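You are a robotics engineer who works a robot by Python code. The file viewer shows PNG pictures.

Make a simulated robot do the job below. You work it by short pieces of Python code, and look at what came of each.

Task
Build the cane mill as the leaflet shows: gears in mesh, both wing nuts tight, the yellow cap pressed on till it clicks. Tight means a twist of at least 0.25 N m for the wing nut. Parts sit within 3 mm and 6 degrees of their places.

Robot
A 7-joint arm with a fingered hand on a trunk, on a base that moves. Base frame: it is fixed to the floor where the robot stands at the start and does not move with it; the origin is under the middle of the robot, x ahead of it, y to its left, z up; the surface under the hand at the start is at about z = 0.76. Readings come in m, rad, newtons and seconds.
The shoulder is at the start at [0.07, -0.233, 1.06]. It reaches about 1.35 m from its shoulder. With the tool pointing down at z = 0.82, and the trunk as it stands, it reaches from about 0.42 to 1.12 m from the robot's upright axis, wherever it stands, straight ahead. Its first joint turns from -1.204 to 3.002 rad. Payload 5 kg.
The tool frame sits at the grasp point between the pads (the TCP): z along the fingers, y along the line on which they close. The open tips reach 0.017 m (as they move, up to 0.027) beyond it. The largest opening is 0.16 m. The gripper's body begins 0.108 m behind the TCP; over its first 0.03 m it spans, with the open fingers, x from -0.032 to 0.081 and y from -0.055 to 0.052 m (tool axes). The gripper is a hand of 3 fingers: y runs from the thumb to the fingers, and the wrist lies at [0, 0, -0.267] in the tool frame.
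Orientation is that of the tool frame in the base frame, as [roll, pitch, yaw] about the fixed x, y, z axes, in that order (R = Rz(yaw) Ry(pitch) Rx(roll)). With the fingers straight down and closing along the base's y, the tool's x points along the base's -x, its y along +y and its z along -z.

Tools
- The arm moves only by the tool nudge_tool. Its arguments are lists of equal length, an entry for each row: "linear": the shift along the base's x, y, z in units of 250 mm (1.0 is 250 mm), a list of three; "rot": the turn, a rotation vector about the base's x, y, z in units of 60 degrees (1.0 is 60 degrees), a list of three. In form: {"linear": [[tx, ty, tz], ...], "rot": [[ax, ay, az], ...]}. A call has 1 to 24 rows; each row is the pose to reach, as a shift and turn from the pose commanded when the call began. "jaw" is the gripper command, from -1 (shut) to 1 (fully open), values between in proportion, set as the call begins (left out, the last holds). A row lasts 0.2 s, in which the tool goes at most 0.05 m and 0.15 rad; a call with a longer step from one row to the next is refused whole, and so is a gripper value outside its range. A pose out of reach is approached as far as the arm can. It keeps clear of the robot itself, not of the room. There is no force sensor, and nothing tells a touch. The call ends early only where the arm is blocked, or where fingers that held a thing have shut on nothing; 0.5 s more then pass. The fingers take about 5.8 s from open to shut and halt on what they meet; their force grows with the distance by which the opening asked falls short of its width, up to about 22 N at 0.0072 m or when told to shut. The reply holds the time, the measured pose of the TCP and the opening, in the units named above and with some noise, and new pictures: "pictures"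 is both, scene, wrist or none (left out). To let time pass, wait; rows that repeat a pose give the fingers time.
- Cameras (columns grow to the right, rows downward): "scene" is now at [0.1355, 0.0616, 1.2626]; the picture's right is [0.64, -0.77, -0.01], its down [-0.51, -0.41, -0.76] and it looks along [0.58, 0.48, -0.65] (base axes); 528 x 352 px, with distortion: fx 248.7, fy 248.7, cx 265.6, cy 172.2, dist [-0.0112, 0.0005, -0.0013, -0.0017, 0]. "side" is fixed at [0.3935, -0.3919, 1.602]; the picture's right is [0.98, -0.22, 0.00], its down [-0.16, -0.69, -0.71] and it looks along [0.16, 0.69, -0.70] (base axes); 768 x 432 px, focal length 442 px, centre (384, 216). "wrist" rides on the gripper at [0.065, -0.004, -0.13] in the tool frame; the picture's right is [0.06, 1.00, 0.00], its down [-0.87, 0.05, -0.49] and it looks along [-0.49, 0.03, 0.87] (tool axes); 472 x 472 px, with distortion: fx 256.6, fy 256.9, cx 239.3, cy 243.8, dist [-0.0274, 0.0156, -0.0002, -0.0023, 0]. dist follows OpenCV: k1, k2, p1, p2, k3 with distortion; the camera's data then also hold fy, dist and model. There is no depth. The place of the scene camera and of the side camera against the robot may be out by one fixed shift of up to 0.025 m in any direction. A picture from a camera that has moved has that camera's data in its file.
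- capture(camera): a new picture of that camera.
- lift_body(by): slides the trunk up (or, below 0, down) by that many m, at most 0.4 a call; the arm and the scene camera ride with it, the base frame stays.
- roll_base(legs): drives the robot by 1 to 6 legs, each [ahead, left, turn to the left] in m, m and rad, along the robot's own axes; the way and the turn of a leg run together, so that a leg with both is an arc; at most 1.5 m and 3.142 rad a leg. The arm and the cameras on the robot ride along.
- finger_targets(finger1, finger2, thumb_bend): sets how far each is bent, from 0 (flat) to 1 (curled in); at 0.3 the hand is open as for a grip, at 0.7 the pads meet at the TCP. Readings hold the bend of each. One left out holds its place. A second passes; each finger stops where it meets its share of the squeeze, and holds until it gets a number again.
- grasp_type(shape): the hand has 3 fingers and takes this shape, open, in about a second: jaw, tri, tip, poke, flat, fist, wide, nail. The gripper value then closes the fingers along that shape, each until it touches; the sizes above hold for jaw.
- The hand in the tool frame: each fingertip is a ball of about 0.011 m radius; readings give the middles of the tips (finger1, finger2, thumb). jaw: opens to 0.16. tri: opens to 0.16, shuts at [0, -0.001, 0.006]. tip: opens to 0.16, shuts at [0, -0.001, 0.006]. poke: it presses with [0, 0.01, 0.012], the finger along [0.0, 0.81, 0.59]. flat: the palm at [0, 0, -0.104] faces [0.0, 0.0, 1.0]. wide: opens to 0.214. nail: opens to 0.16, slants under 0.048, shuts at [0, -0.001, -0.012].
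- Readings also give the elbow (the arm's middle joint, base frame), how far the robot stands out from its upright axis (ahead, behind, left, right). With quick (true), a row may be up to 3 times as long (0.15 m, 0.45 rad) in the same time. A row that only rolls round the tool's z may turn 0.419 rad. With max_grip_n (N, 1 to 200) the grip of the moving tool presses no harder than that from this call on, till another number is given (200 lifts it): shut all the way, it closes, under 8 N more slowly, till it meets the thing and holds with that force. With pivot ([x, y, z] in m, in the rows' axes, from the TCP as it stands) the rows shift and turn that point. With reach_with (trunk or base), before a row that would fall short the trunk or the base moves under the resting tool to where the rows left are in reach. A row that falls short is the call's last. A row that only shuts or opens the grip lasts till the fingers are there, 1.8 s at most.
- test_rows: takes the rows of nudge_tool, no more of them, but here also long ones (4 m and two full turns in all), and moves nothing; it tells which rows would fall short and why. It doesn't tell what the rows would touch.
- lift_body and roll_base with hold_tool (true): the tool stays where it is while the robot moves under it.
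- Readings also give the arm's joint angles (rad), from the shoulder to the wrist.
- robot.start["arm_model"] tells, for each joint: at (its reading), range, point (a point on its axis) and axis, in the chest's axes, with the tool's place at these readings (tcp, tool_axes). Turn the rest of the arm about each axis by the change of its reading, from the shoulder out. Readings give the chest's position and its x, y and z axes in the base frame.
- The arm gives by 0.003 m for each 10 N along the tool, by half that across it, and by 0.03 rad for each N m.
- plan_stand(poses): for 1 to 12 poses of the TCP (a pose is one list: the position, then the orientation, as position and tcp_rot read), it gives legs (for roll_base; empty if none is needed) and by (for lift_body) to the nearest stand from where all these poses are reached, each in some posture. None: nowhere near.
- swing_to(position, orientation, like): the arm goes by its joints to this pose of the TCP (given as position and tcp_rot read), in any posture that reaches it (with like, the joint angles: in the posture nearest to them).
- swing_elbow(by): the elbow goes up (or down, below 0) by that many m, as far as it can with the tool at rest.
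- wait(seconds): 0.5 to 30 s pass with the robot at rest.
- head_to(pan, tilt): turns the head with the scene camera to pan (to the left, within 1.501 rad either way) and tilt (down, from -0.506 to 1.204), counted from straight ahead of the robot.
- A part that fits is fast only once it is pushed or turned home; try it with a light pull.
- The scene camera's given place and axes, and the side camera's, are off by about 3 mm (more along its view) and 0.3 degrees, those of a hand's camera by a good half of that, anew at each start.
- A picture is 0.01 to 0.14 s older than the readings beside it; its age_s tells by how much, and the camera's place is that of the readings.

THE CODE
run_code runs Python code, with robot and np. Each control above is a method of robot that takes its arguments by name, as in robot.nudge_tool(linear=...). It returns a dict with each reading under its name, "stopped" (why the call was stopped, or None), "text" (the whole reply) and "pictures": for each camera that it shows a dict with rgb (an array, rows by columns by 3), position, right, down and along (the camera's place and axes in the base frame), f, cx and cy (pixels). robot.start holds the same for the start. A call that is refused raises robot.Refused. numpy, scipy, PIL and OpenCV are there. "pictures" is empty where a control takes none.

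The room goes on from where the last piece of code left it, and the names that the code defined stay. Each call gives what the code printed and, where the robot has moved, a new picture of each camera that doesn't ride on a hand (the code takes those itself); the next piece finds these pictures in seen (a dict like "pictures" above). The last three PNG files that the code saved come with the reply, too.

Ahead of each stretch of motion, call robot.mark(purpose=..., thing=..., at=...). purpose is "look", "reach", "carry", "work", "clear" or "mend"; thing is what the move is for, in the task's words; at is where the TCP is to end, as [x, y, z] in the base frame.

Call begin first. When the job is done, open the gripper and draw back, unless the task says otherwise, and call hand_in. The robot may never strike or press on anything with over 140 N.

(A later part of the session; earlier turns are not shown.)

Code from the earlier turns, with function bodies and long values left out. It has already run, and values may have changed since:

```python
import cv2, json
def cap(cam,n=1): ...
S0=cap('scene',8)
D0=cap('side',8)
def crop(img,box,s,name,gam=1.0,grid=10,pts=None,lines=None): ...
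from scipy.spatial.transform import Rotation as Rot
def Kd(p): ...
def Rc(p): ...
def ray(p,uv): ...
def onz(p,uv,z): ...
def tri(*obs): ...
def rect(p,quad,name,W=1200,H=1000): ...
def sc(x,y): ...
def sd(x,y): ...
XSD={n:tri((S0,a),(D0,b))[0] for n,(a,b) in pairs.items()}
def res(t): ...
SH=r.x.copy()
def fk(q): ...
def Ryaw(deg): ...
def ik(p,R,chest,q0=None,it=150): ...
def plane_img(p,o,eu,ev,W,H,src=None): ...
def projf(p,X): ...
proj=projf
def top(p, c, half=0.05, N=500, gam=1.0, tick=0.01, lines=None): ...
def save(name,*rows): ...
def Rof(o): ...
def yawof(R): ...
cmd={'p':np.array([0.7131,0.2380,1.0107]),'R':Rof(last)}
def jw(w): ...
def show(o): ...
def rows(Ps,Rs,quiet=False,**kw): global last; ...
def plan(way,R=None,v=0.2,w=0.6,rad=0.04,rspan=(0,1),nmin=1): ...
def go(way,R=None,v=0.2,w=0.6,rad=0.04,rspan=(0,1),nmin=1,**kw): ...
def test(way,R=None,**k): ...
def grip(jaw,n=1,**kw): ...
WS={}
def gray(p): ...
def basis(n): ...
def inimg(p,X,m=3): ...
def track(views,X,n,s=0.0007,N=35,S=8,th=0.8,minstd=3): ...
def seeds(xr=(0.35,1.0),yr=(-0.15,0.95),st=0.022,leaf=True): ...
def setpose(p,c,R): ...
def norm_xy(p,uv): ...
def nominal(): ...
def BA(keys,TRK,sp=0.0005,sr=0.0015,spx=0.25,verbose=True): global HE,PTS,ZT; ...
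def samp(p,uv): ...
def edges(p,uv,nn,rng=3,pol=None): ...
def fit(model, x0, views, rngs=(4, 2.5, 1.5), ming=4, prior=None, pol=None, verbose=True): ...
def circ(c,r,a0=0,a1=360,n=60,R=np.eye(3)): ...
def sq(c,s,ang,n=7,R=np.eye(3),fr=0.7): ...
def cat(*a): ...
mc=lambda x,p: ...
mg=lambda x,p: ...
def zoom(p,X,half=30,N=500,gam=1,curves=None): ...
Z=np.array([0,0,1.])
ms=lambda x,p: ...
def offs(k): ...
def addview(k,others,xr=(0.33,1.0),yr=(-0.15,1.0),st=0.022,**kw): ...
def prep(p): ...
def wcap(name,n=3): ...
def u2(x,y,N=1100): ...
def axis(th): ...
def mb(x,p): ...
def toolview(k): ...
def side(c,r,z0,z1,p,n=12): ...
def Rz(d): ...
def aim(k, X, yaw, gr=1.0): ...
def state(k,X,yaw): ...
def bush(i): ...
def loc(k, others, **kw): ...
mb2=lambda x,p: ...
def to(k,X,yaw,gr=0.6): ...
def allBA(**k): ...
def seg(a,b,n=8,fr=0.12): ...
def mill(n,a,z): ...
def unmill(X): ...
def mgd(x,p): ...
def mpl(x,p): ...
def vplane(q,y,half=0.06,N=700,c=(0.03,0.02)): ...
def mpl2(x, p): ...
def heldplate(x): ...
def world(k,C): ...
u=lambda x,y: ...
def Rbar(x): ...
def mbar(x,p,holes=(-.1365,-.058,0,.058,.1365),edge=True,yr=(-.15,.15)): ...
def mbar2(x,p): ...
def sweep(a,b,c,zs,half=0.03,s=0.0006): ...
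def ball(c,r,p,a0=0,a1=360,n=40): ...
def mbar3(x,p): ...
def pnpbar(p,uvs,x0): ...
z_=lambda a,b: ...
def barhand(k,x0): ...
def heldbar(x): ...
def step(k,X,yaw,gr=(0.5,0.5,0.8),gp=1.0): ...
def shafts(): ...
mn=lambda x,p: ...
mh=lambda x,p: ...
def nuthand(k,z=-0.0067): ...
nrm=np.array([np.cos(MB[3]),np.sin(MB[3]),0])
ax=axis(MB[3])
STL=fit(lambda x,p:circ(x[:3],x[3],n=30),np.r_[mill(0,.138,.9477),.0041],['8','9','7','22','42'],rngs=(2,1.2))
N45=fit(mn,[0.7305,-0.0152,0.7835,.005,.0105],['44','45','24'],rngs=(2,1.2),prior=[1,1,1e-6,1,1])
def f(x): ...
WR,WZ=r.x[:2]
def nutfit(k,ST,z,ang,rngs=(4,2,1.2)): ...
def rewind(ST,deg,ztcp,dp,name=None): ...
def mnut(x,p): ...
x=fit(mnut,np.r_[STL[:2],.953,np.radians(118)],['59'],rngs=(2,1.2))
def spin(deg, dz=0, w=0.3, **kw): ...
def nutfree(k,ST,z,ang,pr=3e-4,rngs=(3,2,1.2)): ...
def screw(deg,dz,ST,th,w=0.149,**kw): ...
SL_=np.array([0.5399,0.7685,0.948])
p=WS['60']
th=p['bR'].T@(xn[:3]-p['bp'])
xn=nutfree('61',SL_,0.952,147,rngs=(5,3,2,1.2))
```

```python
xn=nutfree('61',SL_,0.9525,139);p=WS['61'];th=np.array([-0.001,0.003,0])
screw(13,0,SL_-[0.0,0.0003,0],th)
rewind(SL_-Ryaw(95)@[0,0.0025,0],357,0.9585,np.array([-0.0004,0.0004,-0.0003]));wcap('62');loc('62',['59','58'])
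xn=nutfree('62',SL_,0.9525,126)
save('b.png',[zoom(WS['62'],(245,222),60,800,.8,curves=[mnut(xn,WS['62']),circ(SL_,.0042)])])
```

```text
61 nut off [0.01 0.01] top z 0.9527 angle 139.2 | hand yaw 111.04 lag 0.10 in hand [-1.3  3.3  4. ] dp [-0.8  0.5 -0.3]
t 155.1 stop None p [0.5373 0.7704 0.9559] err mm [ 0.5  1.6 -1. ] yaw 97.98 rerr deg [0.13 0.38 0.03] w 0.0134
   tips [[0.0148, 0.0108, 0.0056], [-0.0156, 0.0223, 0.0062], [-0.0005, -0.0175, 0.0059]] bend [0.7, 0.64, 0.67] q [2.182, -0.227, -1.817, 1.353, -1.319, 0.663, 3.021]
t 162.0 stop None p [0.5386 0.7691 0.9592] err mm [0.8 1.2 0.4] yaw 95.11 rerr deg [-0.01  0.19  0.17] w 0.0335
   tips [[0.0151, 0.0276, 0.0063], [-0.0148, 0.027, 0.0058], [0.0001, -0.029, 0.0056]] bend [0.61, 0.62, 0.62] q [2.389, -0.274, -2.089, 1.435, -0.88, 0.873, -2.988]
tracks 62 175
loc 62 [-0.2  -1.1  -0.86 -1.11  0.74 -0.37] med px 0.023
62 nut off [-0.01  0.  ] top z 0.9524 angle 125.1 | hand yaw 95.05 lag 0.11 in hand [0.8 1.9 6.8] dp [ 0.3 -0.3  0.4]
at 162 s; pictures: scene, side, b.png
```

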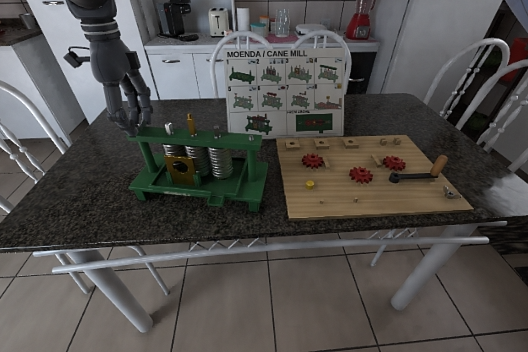

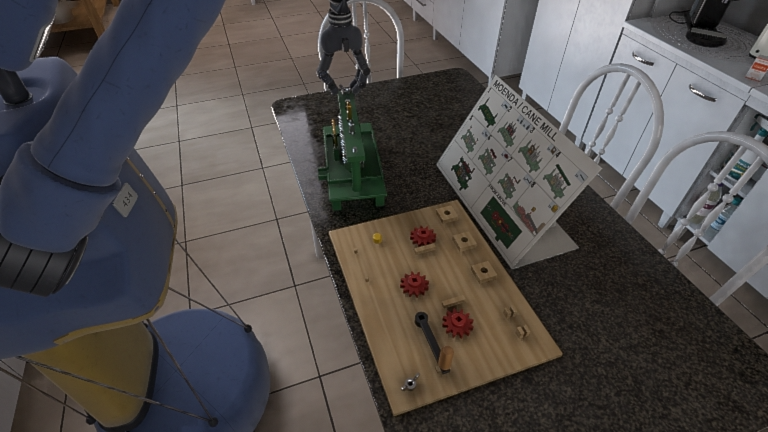

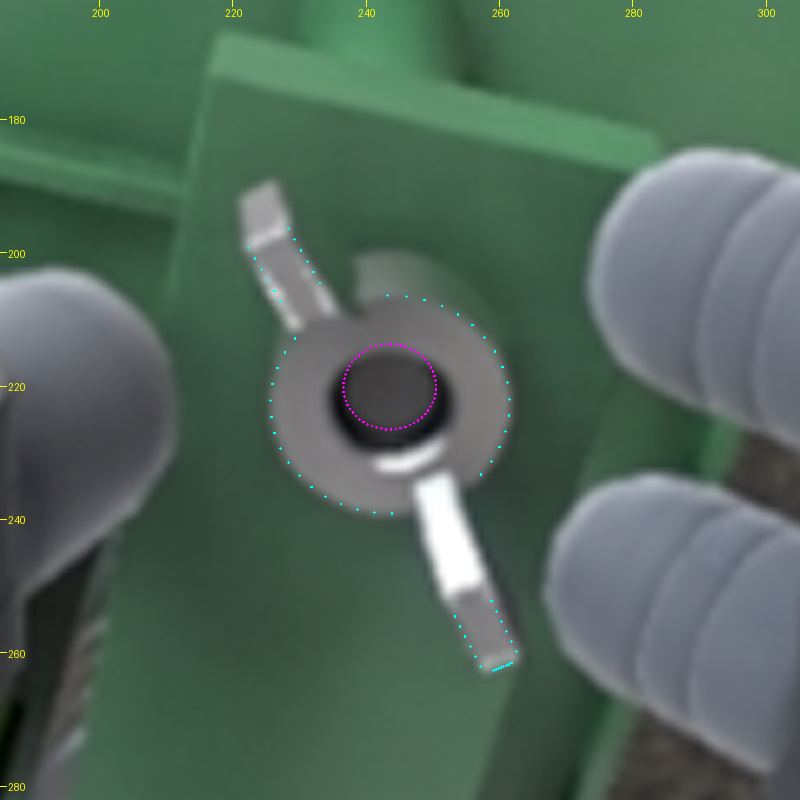

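```python
grip(-1,n=4,quiet=True)
screw(355,-0.0015,SL_-[0.0,0.0002,0],np.array([-0.0003,0.0028,0]));wcap('63');loc('63',['61','62'])
xn=nutfree('63',SL_,0.951,129)
rewind(SL_-Ryaw(95)@[-0.0005,0.0025,0],355,0.9575,np.array([0,0.0002,0]));wcap('64');loc('64',['59','62'])
xn=nutfree('64',SL_,0.951,np.degrees(xn[3]))
def mend_(x,p,s=1):
    c=mill(x[0],x[1],x[2]);return cat(seg(c+nrm*x[3],c-nrm*x[3],14),seg(c+nrm*x[3],c+nrm*x[3]-ax*s*.014,6),seg(c-nrm*x[3],c-nrm*x[3]-ax*s*.014,6))
BE=fit(mend_,[0,.16,.9383,.022],['42','43','54','55','59','62','64'],rngs=(2.5,1.5),ming=2)
save('b.png',[zoom(WS[k],(245,222),60,700,.8,curves=[mnut(xn,WS[k]),circ(SL_,.0042),mend_(BE,0)]) for k in ['63','64']])
```

```text
t 173.7 stop None p [0.5364 0.7695 0.9578] err mm [-0.7  1.4  0.5] yaw 99.87 rerr deg [ 0.17  0.4  -0.07] w 0.0121
   tips [[0.0154, 0.0114, 0.0062], [-0.0158, 0.0198, 0.0058], [0.0003, -0.016, 0.003]] bend [0.7, 0.66, 0.67] q [2.208, -0.227, -1.85, 1.365, -1.271, 0.693, 3.009]
tracks 63 193
loc 63 [-0.22 -0.36 -0.63 -1.05  0.09  0.84] med px 0.014
63 nut off [0.03 0.02] top z 0.9510 angle 132.6 | hand yaw 99.97 lag 0.03 in hand [-1.   3.2  6.4] dp [-0.4  0.8  0.2]
t 180.5 stop None p [0.5369 0.7683 0.9571] err mm [-0.5 -0.3 -0.4] yaw 95.05 rerr deg [-0.03  0.3   0.11] w 0.0349
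   tips [[0.0151, 0.0282, 0.0058], [-0.015, 0.0282, 0.007], [0.0002, -0.0295, 0.0052]] bend [0.61, 0.61, 0.61] q [2.389, -0.276, -2.091, 1.436, -0.874, 0.871, -2.983]
tracks 64 259
loc 64 [-0.15 -0.19  0.18 -1.25  0.05  0.15] med px 0.019
64 nut off [-0.02  0.01] top z 0.9511 angle 135.4 | hand yaw 95.08 lag 0.14 in hand [-0.1  2.8  6.3] dp [-0.3 -0.2 -0.1]
fit [0.00027, 0.1596, 0.93821, 0.02171] n [26, 25, 26, 25, 24, 23, 24] med 0.14
at 180 s; pictures: scene, side, b.png
```

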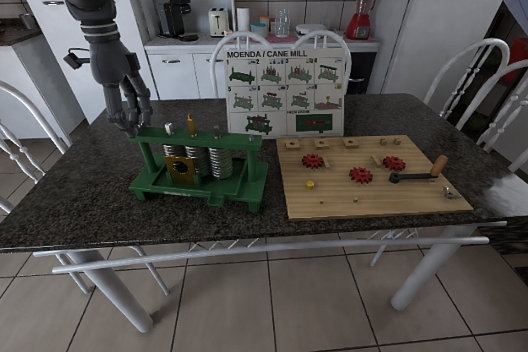

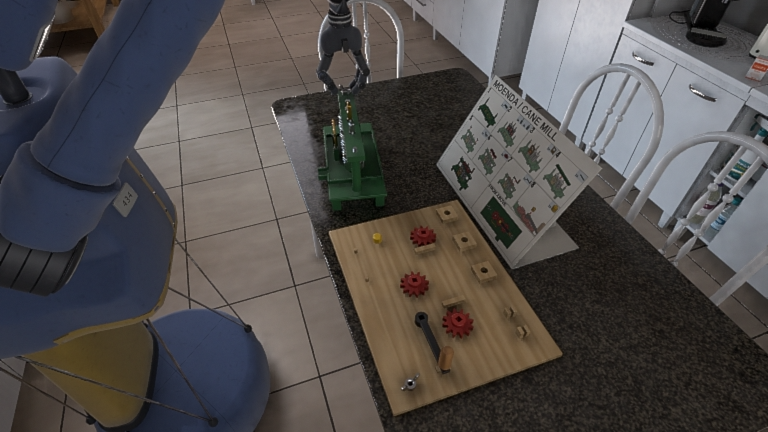

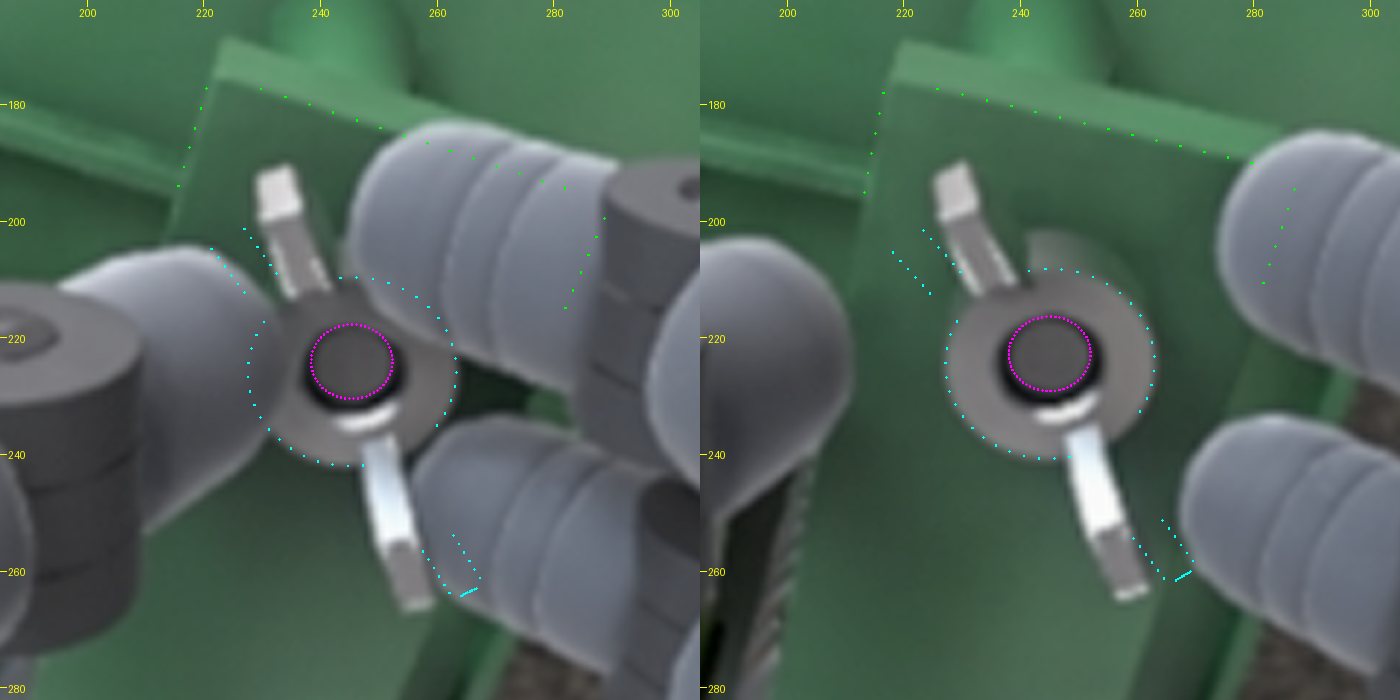

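```python
def nutang(k,ST,z):
    p=WS[k];best=[]
    for a in np.arange(0,180,1.5):
        X,T=mnut(np.r_[ST[:2],z,np.radians(a)],p);X=X[32:];T=T[32:];uv=proj(p,X);t=proj(p,X+1e-4*T)-uv;t/=np.linalg.norm(t,axis=1)[:,None];nn=np.c_[-t[:,1],t[:,0]]
        s=lambda q:cv2.remap(p['fl'],q[None,:,0].astype(np.float32),q[None,:,1].astype(np.float32),cv2.INTER_LINEAR)[0]
        best.append(np.sqrt(np.linalg.norm(s(uv+nn)-s(uv-nn),axis=1)).mean())
    a=1.5*np.argmax(best);y=yawof(p['bR']);return y+(a-y+90)%180-90
def nut(k,ST,z): return nutfree(k,ST,z,nutang(k,ST,z),rngs=(2,1.2))
for k in ['63','64']: nut(k,SL_,0.951)
grip(-1,n=4,quiet=True)
screw(353,-0.001,SL_-[0.0,0.0002,0],np.array([-0.0005,0.003,0]));wcap('65');loc('65',['63','64'])
xn=nut('65',SL_,0.9496)
save('b.png',[zoom(WS[k],(245,222),60,700,.8,curves=[mnut(xn,WS[k]),circ(SL_,.0042),mend_(BE,0)]) for k in ['65']])
```

```text
63 nut off [-0.   -0.01] top z 0.9509 angle 121.3 | hand yaw 99.97 lag 0.03 in hand [-1.   3.1  6.5] dp [-0.4  0.8  0.2]
64 nut off [-0.03 -0.01] top z 0.9509 angle 121.4 | hand yaw 95.08 lag 0.14 in hand [-0.1  2.8  6.5] dp [-0.3 -0.2 -0.1]
t 192.3 stop None p [0.538  0.7702 0.9566] err mm [1.1 2.  0.1] yaw 101.99 rerr deg [0.2  0.41 0.05] w 0.0087
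   tips [[0.0145, 0.0114, 0.0055], [-0.0148, 0.0177, 0.005], [-0.0006, -0.0156, 0.0053]] bend [0.7, 0.67, 0.68] q [2.19, -0.223, -1.829, 1.361, -1.299, 0.672, 2.962]
tracks 65 223
loc 65 [-0.27 -0.42 -0.   -1.6  -0.75 -0.4 ] med px 0.015
65 nut off [-0.05 -0.03] top z 0.9493 angle 117.8 | hand yaw 101.98 lag 0.04 in hand [-1.4  3.2  7.5] dp [-0.4  1.   0.3]
at 192 s; pictures: scene, side, b.png
```

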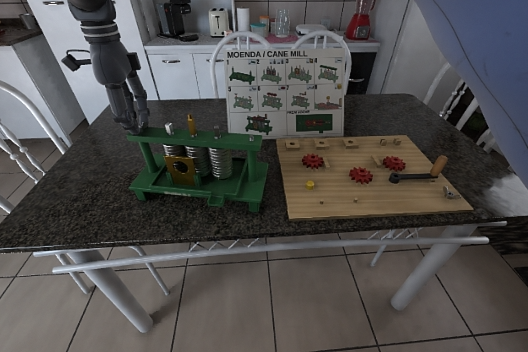

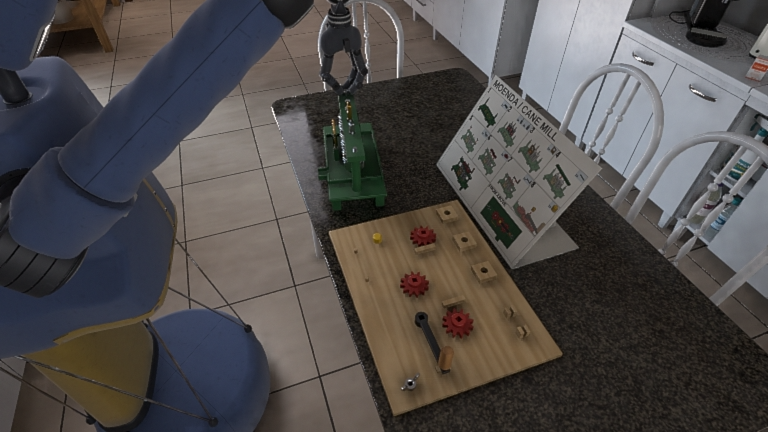

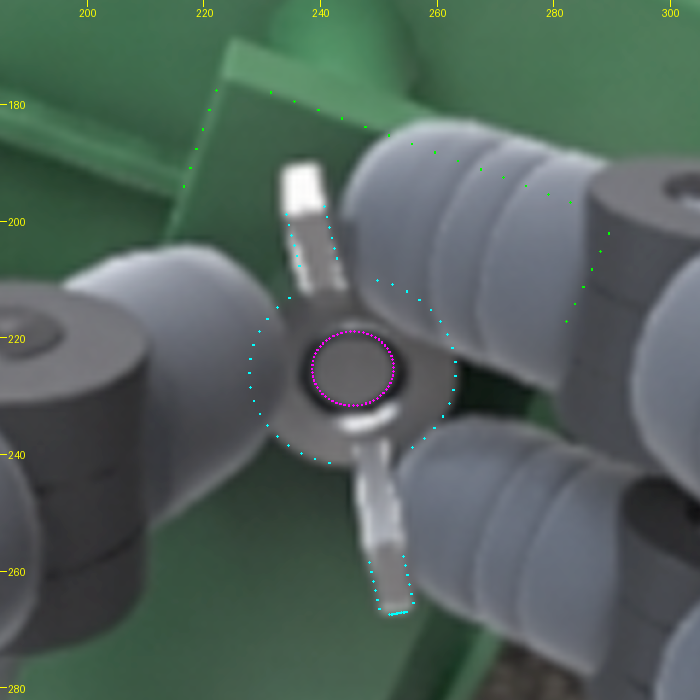

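```python
zs=np.arange(.770,.776,.0001)
print(sweep('0','23',(0.69,0.0),zs,.018),sweep('1','23',(0.70,0.02),zs,.015),sweep('1','44',(0.70,-0.03),zs,.012),sweep('0','24',(0.70,-0.03),zs,.012))
x=fit(mnut,np.r_[N45[:3],np.radians(281.4)],['0','1','23','24','44','45'],rngs=(2,1.2))
x=fit(mnut,np.r_[N45[:3],np.radians(281.4)],['23','24','44','45'],rngs=(2,1.2))
rewind(SL_-Ryaw(83)@[-0.0005,0.0025,0],341,0.9565,np.array([0,0.0002,0]));wcap('66');loc('66',['59','64'])
xn=nut('66',SL_,0.9493)
xb=fit(lambda x,p:circ(np.r_[xn[:2],x[0]],.01054,20,90,20),[0.939],['66'],rngs=(3,1.5),ming=1.5)
xb0=fit(lambda x,p:circ(np.r_[SL_[:2],x[0]],.01054,20,90,20),[0.9435],['59'],rngs=(3,1.5),ming=1.5)
save('b.png',[zoom(WS[k],(245,222),45,800,.8,curves=[mnut(xn,WS[k]),circ(np.r_[SL_[:2],.9382],.01054)]) for k in ['66']])
```

```text
(np.float64(0.7726), np.float64(0.985)) (np.float64(0.7736), np.float64(0.984)) (np.float64(0.776), np.float64(0.317)) (np.float64(0.7726), np.float64(0.983))
fit [0.73041, -0.01509, 0.78362, 4.90478] n [62, 62, 63, 64, 64, 64] med 0.17
fit [0.7304, -0.01513, 0.78361, 4.90512] n [62, 64, 64, 64] med 0.15
t 199.2 stop None p [0.5373 0.7698 0.9554] err mm [-0.2  0.7 -1.1] yaw 83.02 rerr deg [-0.05 -0.05  0.08] w 0.0338
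   tips [[0.0148, 0.0279, 0.0056], [-0.0149, 0.028, 0.0057], [0.0001, -0.0282, 0.0054]] bend [0.61, 0.61, 0.62] q [2.396, -0.279, -2.101, 1.442, -0.853, 0.871, -2.761]
tracks 66 211
loc 66 [-0.1  -0.38  0.05 -0.13  1.3   1.28] med px 0.016
66 nut off [-0.04 -0.01] top z 0.9494 angle 118.2 | hand yaw 83.11 lag 0.16 in hand [0.  2.6 6.7] dp [-0.2 -0.3 -0.4]
fit [0.93909] n [18] med 0.14
fit [0.94309] n [20] med 0.08
at 199 s; pictures: scene, side, b.png
```

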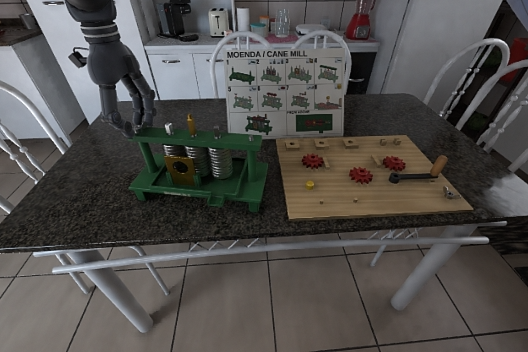

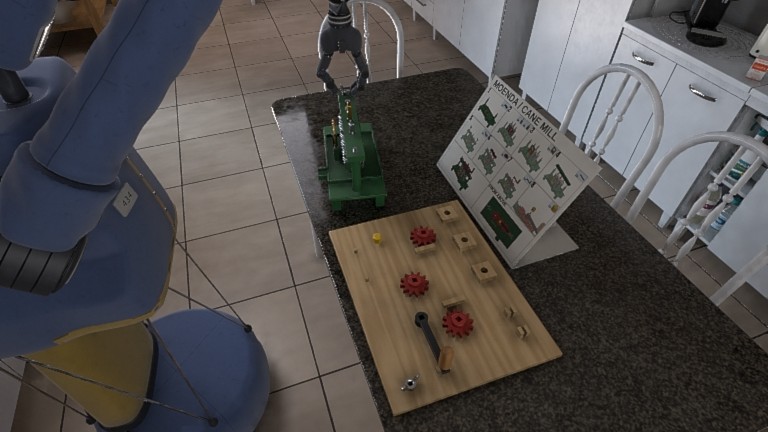

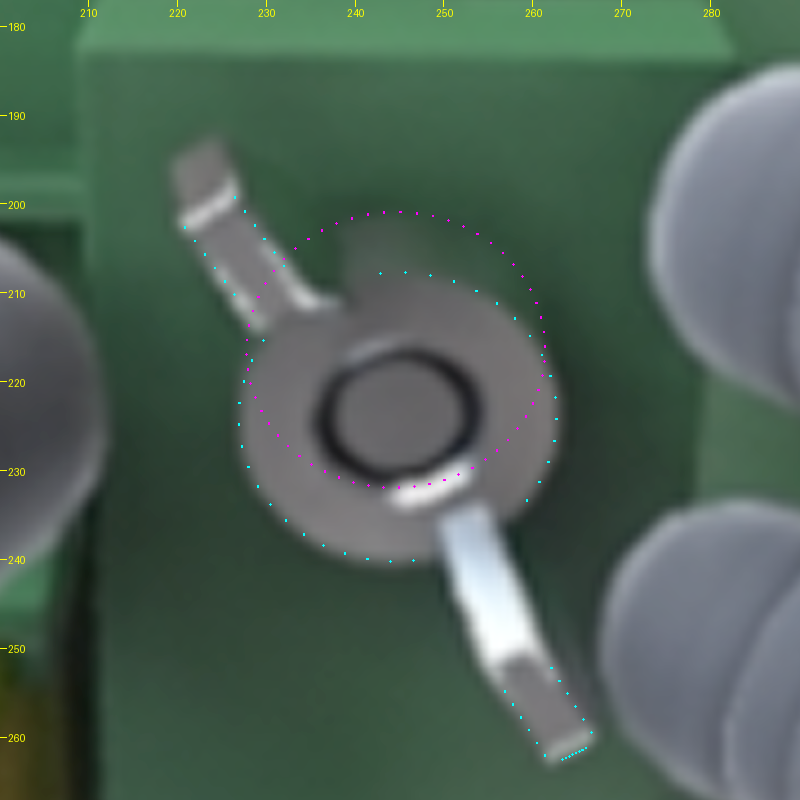

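```python
grip(-1,n=4,max_grip_n=12);wcap('67');loc('67',['66']);xn=nut('67',SL_,0.9493)
rel=lambda k,x:(np.degrees(x[3])-yawof(WS[k]['bR'])+180)%360-180
lag=lambda k:(yawof(WS[k]['bR'])-yawof(WS[k]['cmd']['R'])+180)%360-180
rel0=rel('67',xn);print('rel',rel0);th=np.array([-0.0005,0.0028,0]);kk=67
for i in range(12):
    n=3;Rs=[Rz(-20*t)@cmd['R'] for t in np.arange(1,n+1)/n];Ps=[np.r_[SL_[:2]-[0,0.0002]-(R@th)[:2],cmd['p'][2]] for R in Rs]
    o=rows(Ps,Rs,quiet=True);kk+=1;k=str(kk);wcap(k,2);loc(k,['66','57','10']);xn=nut(k,SL_,0.949);print('rel',rel(k,xn),o['fingertips'])
    if o['stopped'] or rel(k,xn)>rel0+2.5 or lag(k)>0.55: break
    rel0=min(rel0,rel(k,xn))
save('b.png',[zoom(WS[j],(245,222),60,700,.8,curves=[circ(SL_,.0042),mend_(BE,0)]+([mnut(xn,WS[j])] if j==k else [])) for j in ['67',k]])
```

```text
t 201.5 stop None p [0.5361 0.7703 0.9561] err mm [-1.4  1.2 -0.4] yaw 83.19 rerr deg [0.1  0.17 0.25] w 0.0128
   tips [[0.0157, 0.0108, 0.0058], [-0.0149, 0.0231, 0.0061], [-0.0007, -0.0152, 0.0035]] bend [0.7, 0.64, 0.68] q [2.395, -0.279, -2.1, 1.442, -0.852, 0.871, -2.761]
tracks 67 203
loc 67 [ 0.04 -0.18 -0.25 -1.77  0.36  0.5 ] med px 0.016
67 nut off [-0.02 -0.01] top z 0.9494 angle 110.4 | hand yaw 83.26 lag 0.32 in hand [-1.2  4.   6.6] dp [-1.4  1.1 -0.5]
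rel 27.173217849765564
tracks 68 175
loc 68 [-1.38 -0.37 -0.04 -1.14  1.33  0.94] med px 0.03
68 nut off [ 0.04 -0.02] top z 0.9493 angle 88.8 | hand yaw 63.47 lag 0.52 in hand [-1.6  4.2  6.5] dp [-0.7  1.8 -0.6]
rel 25.376895643134105 [[0.0157, 0.0108, 0.0058], [-0.0153, 0.0218, 0.0061], [-0.0007, -0.0152, 0.0035]]
tracks 69 161
loc 69 [ 0.28 -0.27 -1.02 -1.08  1.8   0.81] med px 0.045
69 nut off [-0.05  0.03] top z 0.9486 angle 66.6 | hand yaw 43.58 lag 0.64 in hand [-1.7  4.4  7.3] dp [-0.2  2.1 -0.6]
rel 23.06436313772039 [[0.015, 0.0101, 0.0049], [-0.0153, 0.0218, 0.0061], [0.0, -0.0141, 0.0043]]
at 203 s; pictures: scene, side, b.png
```

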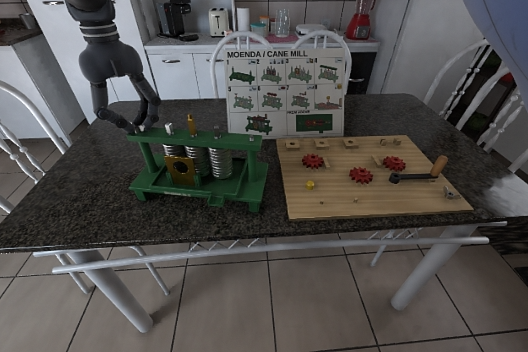

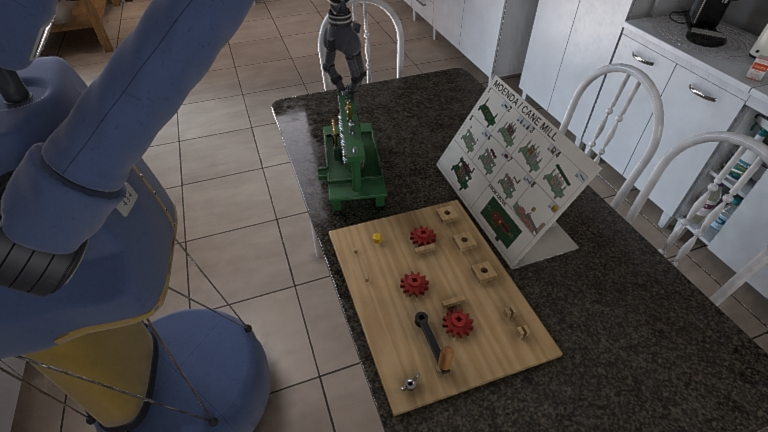

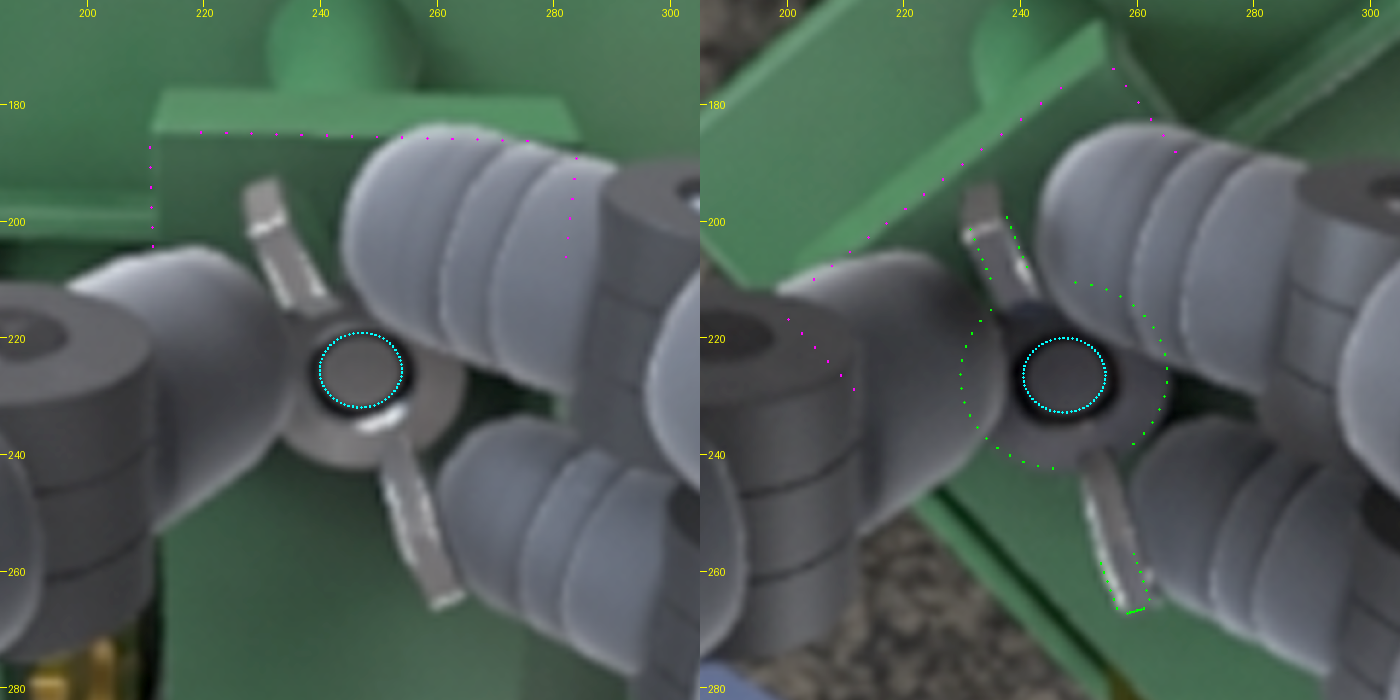

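```python
def nstep(deg,ST,th,refs,z=0.949,dz=0,**kw):
    global kk
    n=int(np.ceil(deg/8));Rs=[Rz(-deg*t)@cmd['R'] for t in np.arange(1,n+1)/n];Ps=[np.r_[ST[:2]-[0,0.0003]-(R@th)[:2],cmd['p'][2]+dz] for R in Rs]
    o=rows(Ps,Rs,quiet=True,**kw);kk+=1;k=str(kk);wcap(k,2);loc(k,refs);xn=nut(k,ST,z);print('   rel %.1f'%rel(k,xn),o['fingertips'],o['joint angles'][6]);return k,xn,o
rel0=rel(k,xn);th=np.array([-0.0012,0.004,0])
for i in range(10):
    kp=k;k,xn,o=nstep(20,SL_,th,['66','57','10'])
    if o['stopped'] or rel(k,xn)>rel0+2.5 or lag(k)>1.0: break
    rel0=min(rel0,rel(k,xn))
save('b.png',[zoom(WS[j],(245,222),60,700,.8,curves=[circ(SL_,.0042),mend_(BE,0)]+([mnut(xn,WS[j])] if j==k else [])) for j in [kp,k]])
```

```text
tracks 70 135
loc 70 [-0.4   0.13 -0.51  0.24  0.73  1.89] med px 0.055
70 nut off [-0.03  0.03] top z 0.9483 angle 47.6 | hand yaw 23.41 lag 0.47 in hand [-2.3  4.7  8. ] dp [ 0.7  1.4 -0.2]
   rel 24.2 [[0.0148, 0.0095, 0.005], [-0.0153, 0.0218, 0.0061], [-0.0004, -0.0133, 0.0028]] -1.878
tracks 71 110
loc 71 [ 0.07 -0.51 -0.8   0.59  1.51 -0.61] med px 0.056
71 nut off [ 0.   -0.05] top z 0.9486 angle 32.1 | hand yaw 3.64 lag 0.70 in hand [-2.4  4.8  8.2] dp [1.1 1.1 0.4]
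   rel 28.4 [[0.0152, 0.0083, 0.0048], [-0.0151, 0.023, 0.0055], [0.0003, -0.0135, 0.0037]] -1.573
at 205 s; pictures: scene, side, b.png
```

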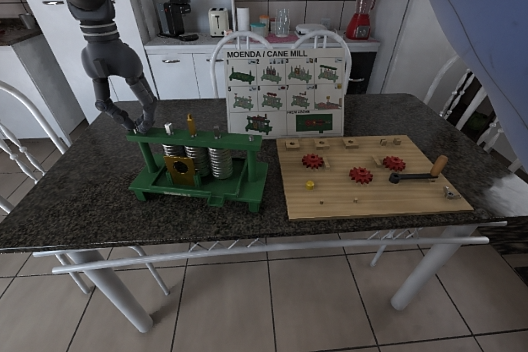

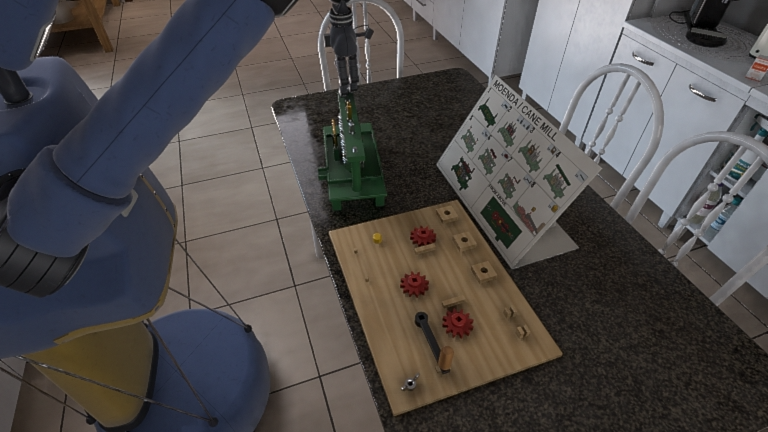

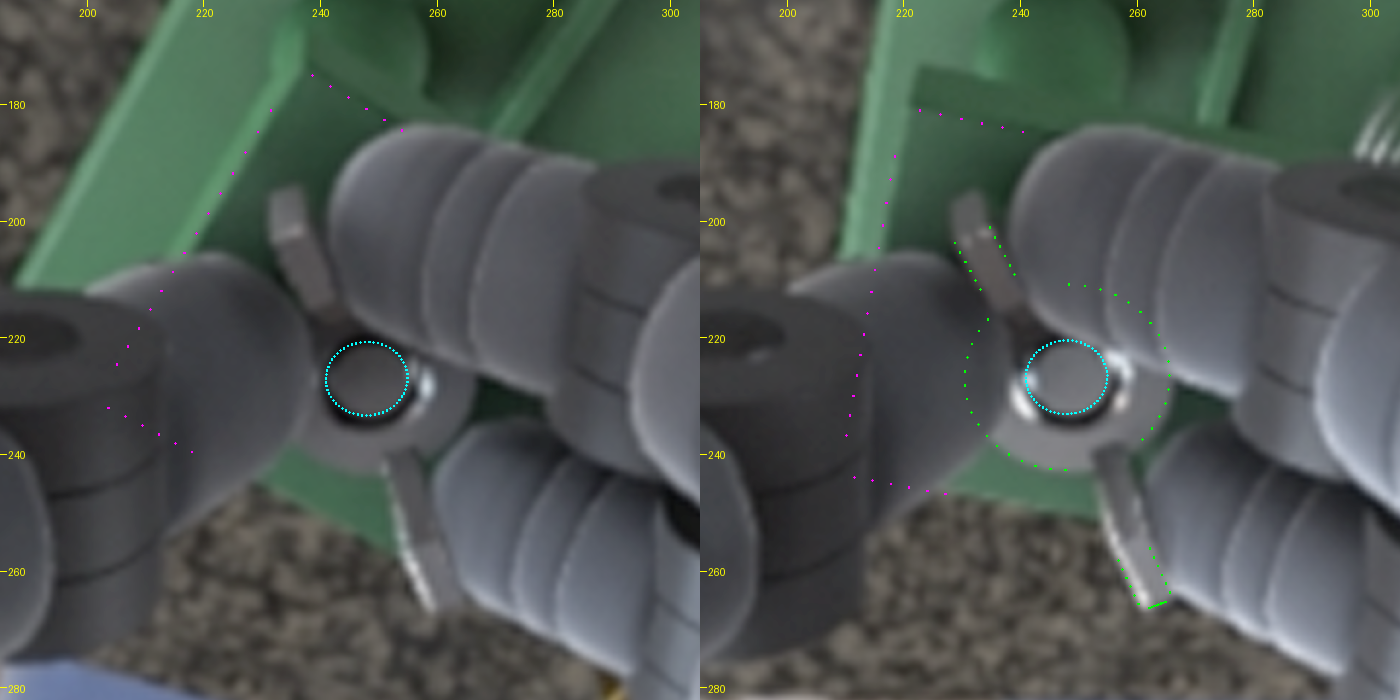

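```python
for i in range(3):
    kp=k;a0=np.degrees(xn[3]);k,xn,o=nstep(10,SL_,th,['66','57','10'],z=.9487)
    if o['stopped'] or lag(k)>1.5 or rel(k,xn)>45: break
save('b.png',[zoom(WS[j],(245,222),60,700,.8,curves=[circ(SL_,.0042),mend_(BE,0)]+([mnut(xn,WS[j])] if j==k else [])) for j in [kp,k]])
```

```text
tracks 72 110
loc 72 [ 0.11 -0.73 -0.05  0.93  0.95  1.19] med px 0.055
72 nut off [-0.   -0.02] top z 0.9486 angle 26.1 | hand yaw 353.96 lag 1.02 in hand [-2.7  4.8  8.5] dp [1.4 0.9 0.6]
   rel 32.1 [[0.0148, 0.0069, 0.0038], [-0.0141, 0.0246, 0.006], [0.0003, -0.0135, 0.0037]] -1.412
tracks 73 106
loc 73 [ 0.37 -0.5  -0.29 -0.19 -1.11  0.21] med px 0.048
73 nut off [-0.01 -0.11] top z 0.9488 angle 20.4 | hand yaw 343.97 lag 1.03 in hand [-3.5  4.6  8.4] dp [2.3 0.2 0.8]
   rel 36.4 [[0.0148, 0.0069, 0.0038], [-0.0152, 0.0245, 0.0066], [0.0003, -0.0135, 0.0037]] -1.232
tracks 74 114
loc 74 [-0.5  -0.07 -0.96 -0.93 -0.26  0.3 ] med px 0.04
74 nut off [-0.03 -0.1 ] top z 0.9493 angle 12.9 | hand yaw 334.03 lag 1.09 in hand [-3.6  4.8  8.2] dp [ 2.5 -0.1  1. ]
   rel 38.8 [[0.0152, 0.0053, 0.0026], [-0.0148, 0.0249, 0.0058], [0.0003, -0.0135, 0.0037]] -1.077
at 207 s; pictures: scene, side, b.png
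```

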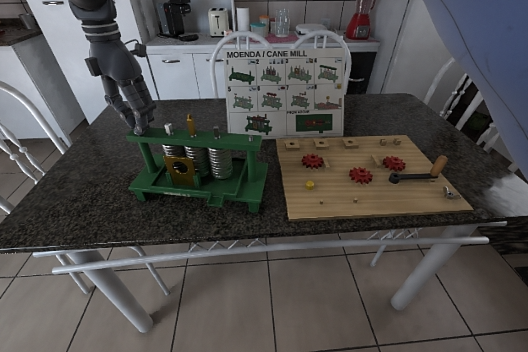

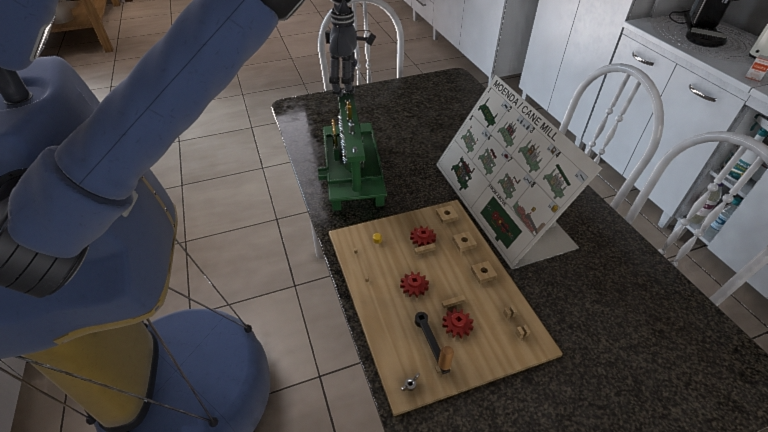

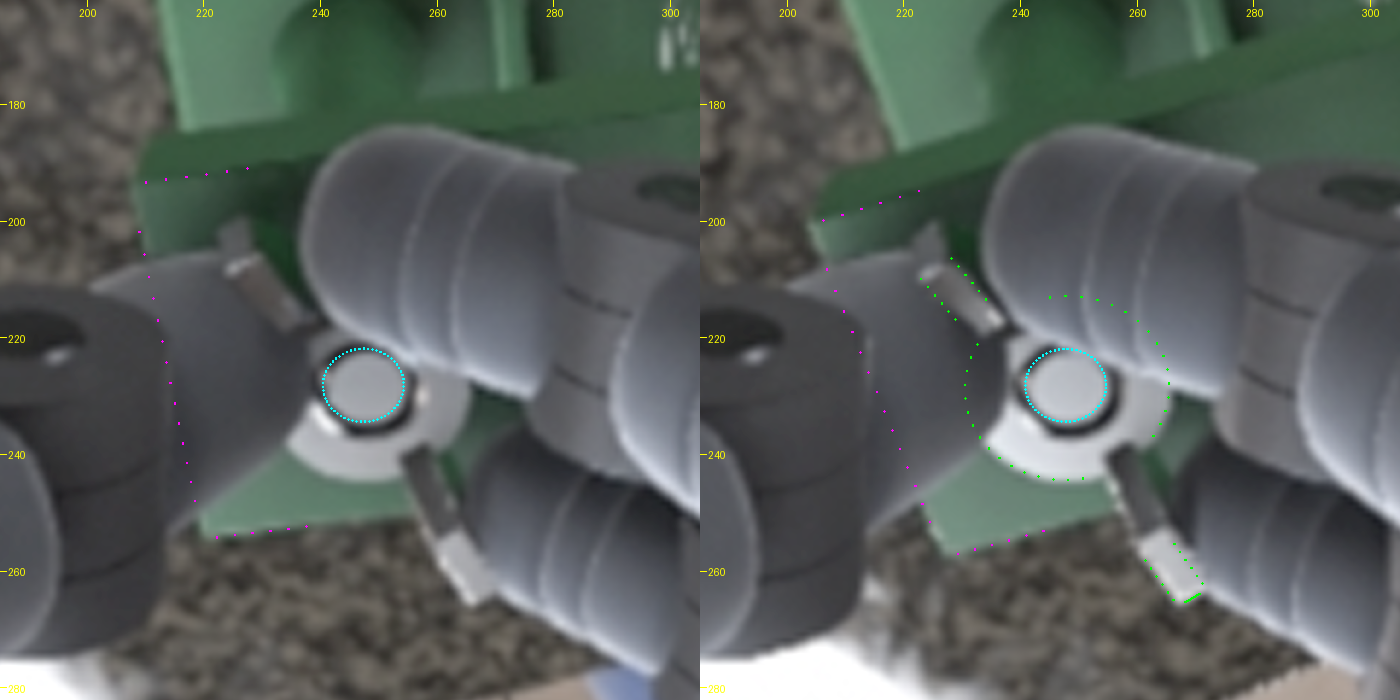

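```python
th=np.array([-0.003,0.0045,0])
for i in range(2):
    kp=k;k,xn,o=nstep(8,SL_,th,['66','57','10'],z=.9487,max_grip_n=22)
    if o['stopped'] or lag(k)>1.5 or rel(k,xn)>46: break
save('b.png',[zoom(WS[j],(245,222),60,700,.8,curves=[circ(SL_,.0042),mend_(BE,0)]+([mnut(xn,WS[j])] if j==k else [])) for j in [kp,k]])
```

```text
tracks 75 124
loc 75 [-0.11 -0.33  0.21 -0.67 -0.11  0.64] med px 0.033
75 nut off [0.01 0.05] top z 0.9493 angle 6.4 | hand yaw 326.30 lag 1.36 in hand [-3.9  5.1  7.9] dp [1.1 0.4 0.7]
   rel 40.1 [[0.015, 0.0034, 0.0023], [-0.0148, 0.0249, 0.0058], [0.0003, -0.0135, 0.0037]] -0.939
tracks 76 130
loc 76 [-0.25 -0.55 -1.1  -1.2   0.37  0.19] med px 0.032
76 nut off [-0.01 -0.03] top z 0.9494 angle 0.2 | hand yaw 318.78 lag 1.84 in hand [-3.8  4.9  7.8] dp [0.8 0.2 0.7]
   rel 41.4 [[0.0151, 0.0019, 0.0017], [-0.0151, 0.0266, 0.0068], [0.0003, -0.0135, 0.0037]] -0.803
at 209 s; pictures: scene, side, b.png
```

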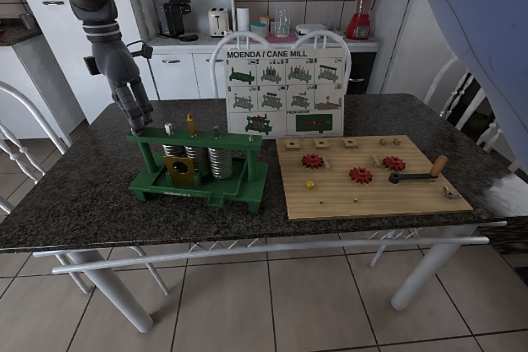

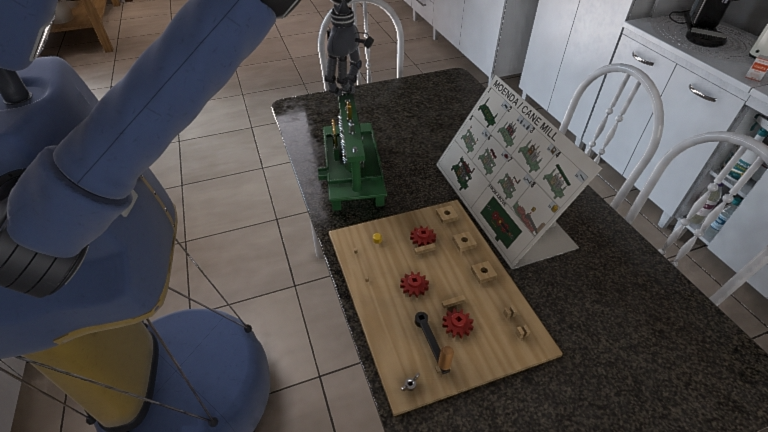

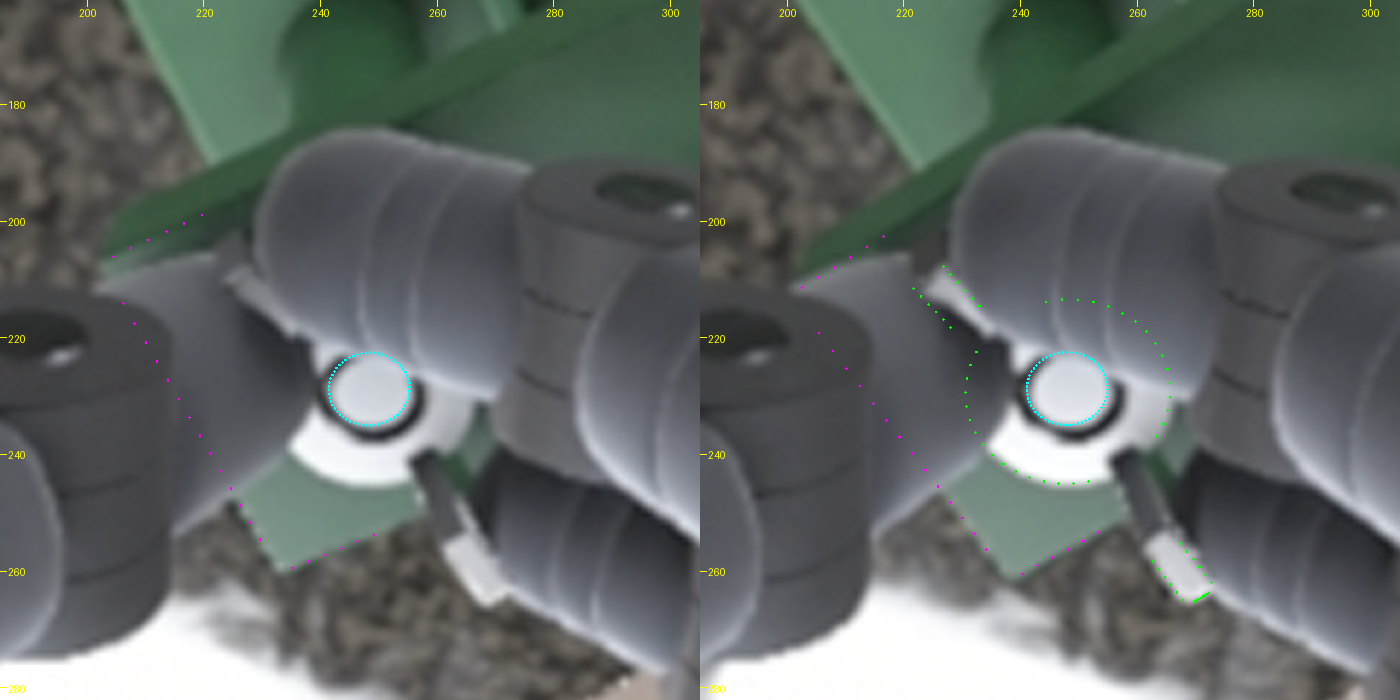

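```python
robot.mark(purpose='clear',thing='wing nut',at=list(cmd['p']+Z*0.07))
grip(jw(0.040));wcap('77');loc('77',['66','57','10']);xn=nut('77',SL_,0.9488)
a=onz(D0,(401.8,388),0.794-SH[2]);b=onz(D0,(417.3,374.5),0.794-SH[2]);NY1=np.degrees(np.arctan2((b-a)[1],(b-a)[0]));print(a+SH,b+SH,NY1)
print(onz(D0,sd(406,1005),0.7835-SH[2])-onz(D0,sd(856,857),0.7835-SH[2])+N45[:3], onz(S0,sc(987,877),0.7835-SH[2])-onz(S0,sc(1045,537),0.7835-SH[2])+N45[:3])
N1=np.array([0.519,-0.037,0.7835])
robot.mark(purpose='reach',thing='second wing nut',at=[N1[0],N1[1],0.79])
c=cmd['p'];P_=np.r_[N1[:2],0.835]
way=[c+Z*0.085,[0.57,0.55,1.04],[0.515,0.03,0.95],P_+Z*.05,P_];print(test(way,NY1+180,v=0.25,rad=0.06,rspan=(.08,.9)))
go(way,NY1+180,v=0.25,rad=0.06,rspan=(.08,.9)) if False else None
Ps,Rs=plan(way,NY1+180,v=0.25,rad=0.06,rspan=(.08,.9));print(max(np.linalg.norm(np.diff(Ps,axis=0),axis=1)))
print(XSD['handle']+SH)
```

```text
t 210.2 stop None p [0.5454 0.7696 0.956 ] err mm [ 0.2  0.2 -0.5] yaw 317.31 rerr deg [ 0.24 -0.17  0.37] w 0.0426
   tips [[0.0154, 0.0306, 0.0062], [-0.0154, 0.0343, 0.0058], [-0.0001, -0.0321, 0.0046]] bend [0.6, 0.58, 0.6] q [2.225, -0.236, -1.887, 1.358, -1.23, 0.712, -0.778]
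tracks 77 124
loc 77 [ 0.14 -0.34  0.24 -0.63  0.02 -0.7 ] med px 0.028
77 nut off [-0.08 -0.16] top z 0.9491 angle 0.4 | hand yaw 317.29 lag 0.35 in hand [-2.9  4.9  7. ] dp [ 0.1  0.6 -0.3]
[ 0.4976 -0.0482  0.794 ] [ 0.5324 -0.0296  0.794 ] 28.150353512404312
[ 0.5194 -0.0362  0.7835] [ 0.5222 -0.0357  0.7835]
every row is in reach
fingertips at the last pose, as now bent (base frame): [[0.491, -0.016, 0.829], [0.516, 0.001, 0.829], [0.534, -0.064, 0.83]]
0.04965051362178963
[ 0.5902 -0.0194  0.8433]
at 210 s; pictures: scene, side
```

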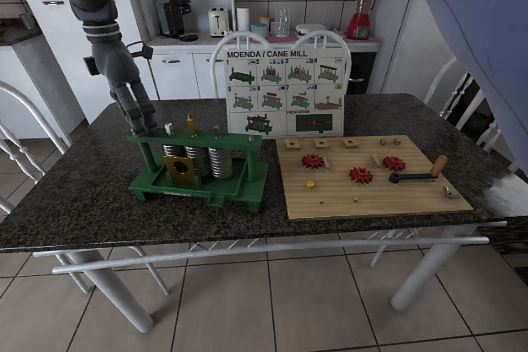

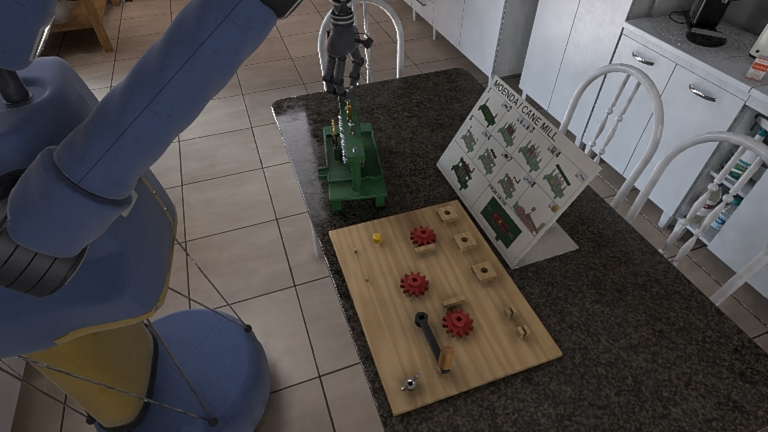

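```python
N1=np.array([0.5205,-0.036,0.7835]);P_=np.r_[N1[:2],0.83]
way=[c+Z*0.085,[0.57,0.55,1.04],[0.51,0.03,0.95],P_+Z*.05,P_];tx=test(way,NY1,v=0.25,rad=0.06,rspan=(.08,.85));print(tx)
if tx.startswith('every'):
    Ps,Rs=plan(way,NY1,v=0.25,rad=0.075,rspan=(.08,.85));print(max(np.linalg.norm(np.diff(Ps,axis=0),axis=1)))
    rows(Ps,Rs);wcap('78');loc('78',['0','23','44','33','34'],st=0.018)
    save('a.png',[zoom(WS['78'],(236,236),236,1000,gam=.8,curves=[mnut(np.r_[N1,np.radians(NY1)],WS['78'])])])
```

```text
every row is in reach
fingertips at the last pose, as now bent (base frame): [[0.548, -0.055, 0.824], [0.523, -0.072, 0.824], [0.505, -0.007, 0.825]]
0.04969397592984837
t 216.2 stop None p [ 0.5194 -0.0353  0.8283] err mm [-1.1  0.7 -1.7] yaw 28.42 rerr deg [0.03 0.02 0.27] w 0.041
   tips [[0.0154, 0.0306, 0.0062], [-0.0158, 0.0302, 0.0061], [-0.0001, -0.0321, 0.0046]] bend [0.6, 0.6, 0.6] q [2.464, 0.993, -2.492, 2.012, -1.274, 0.342, -2.78]
tracks 78 9
loc 78 [-0.13  0.5   0.1   0.44  0.08  0.19] med px 0.062
at 216 s; pictures: scene, side, a.png
```

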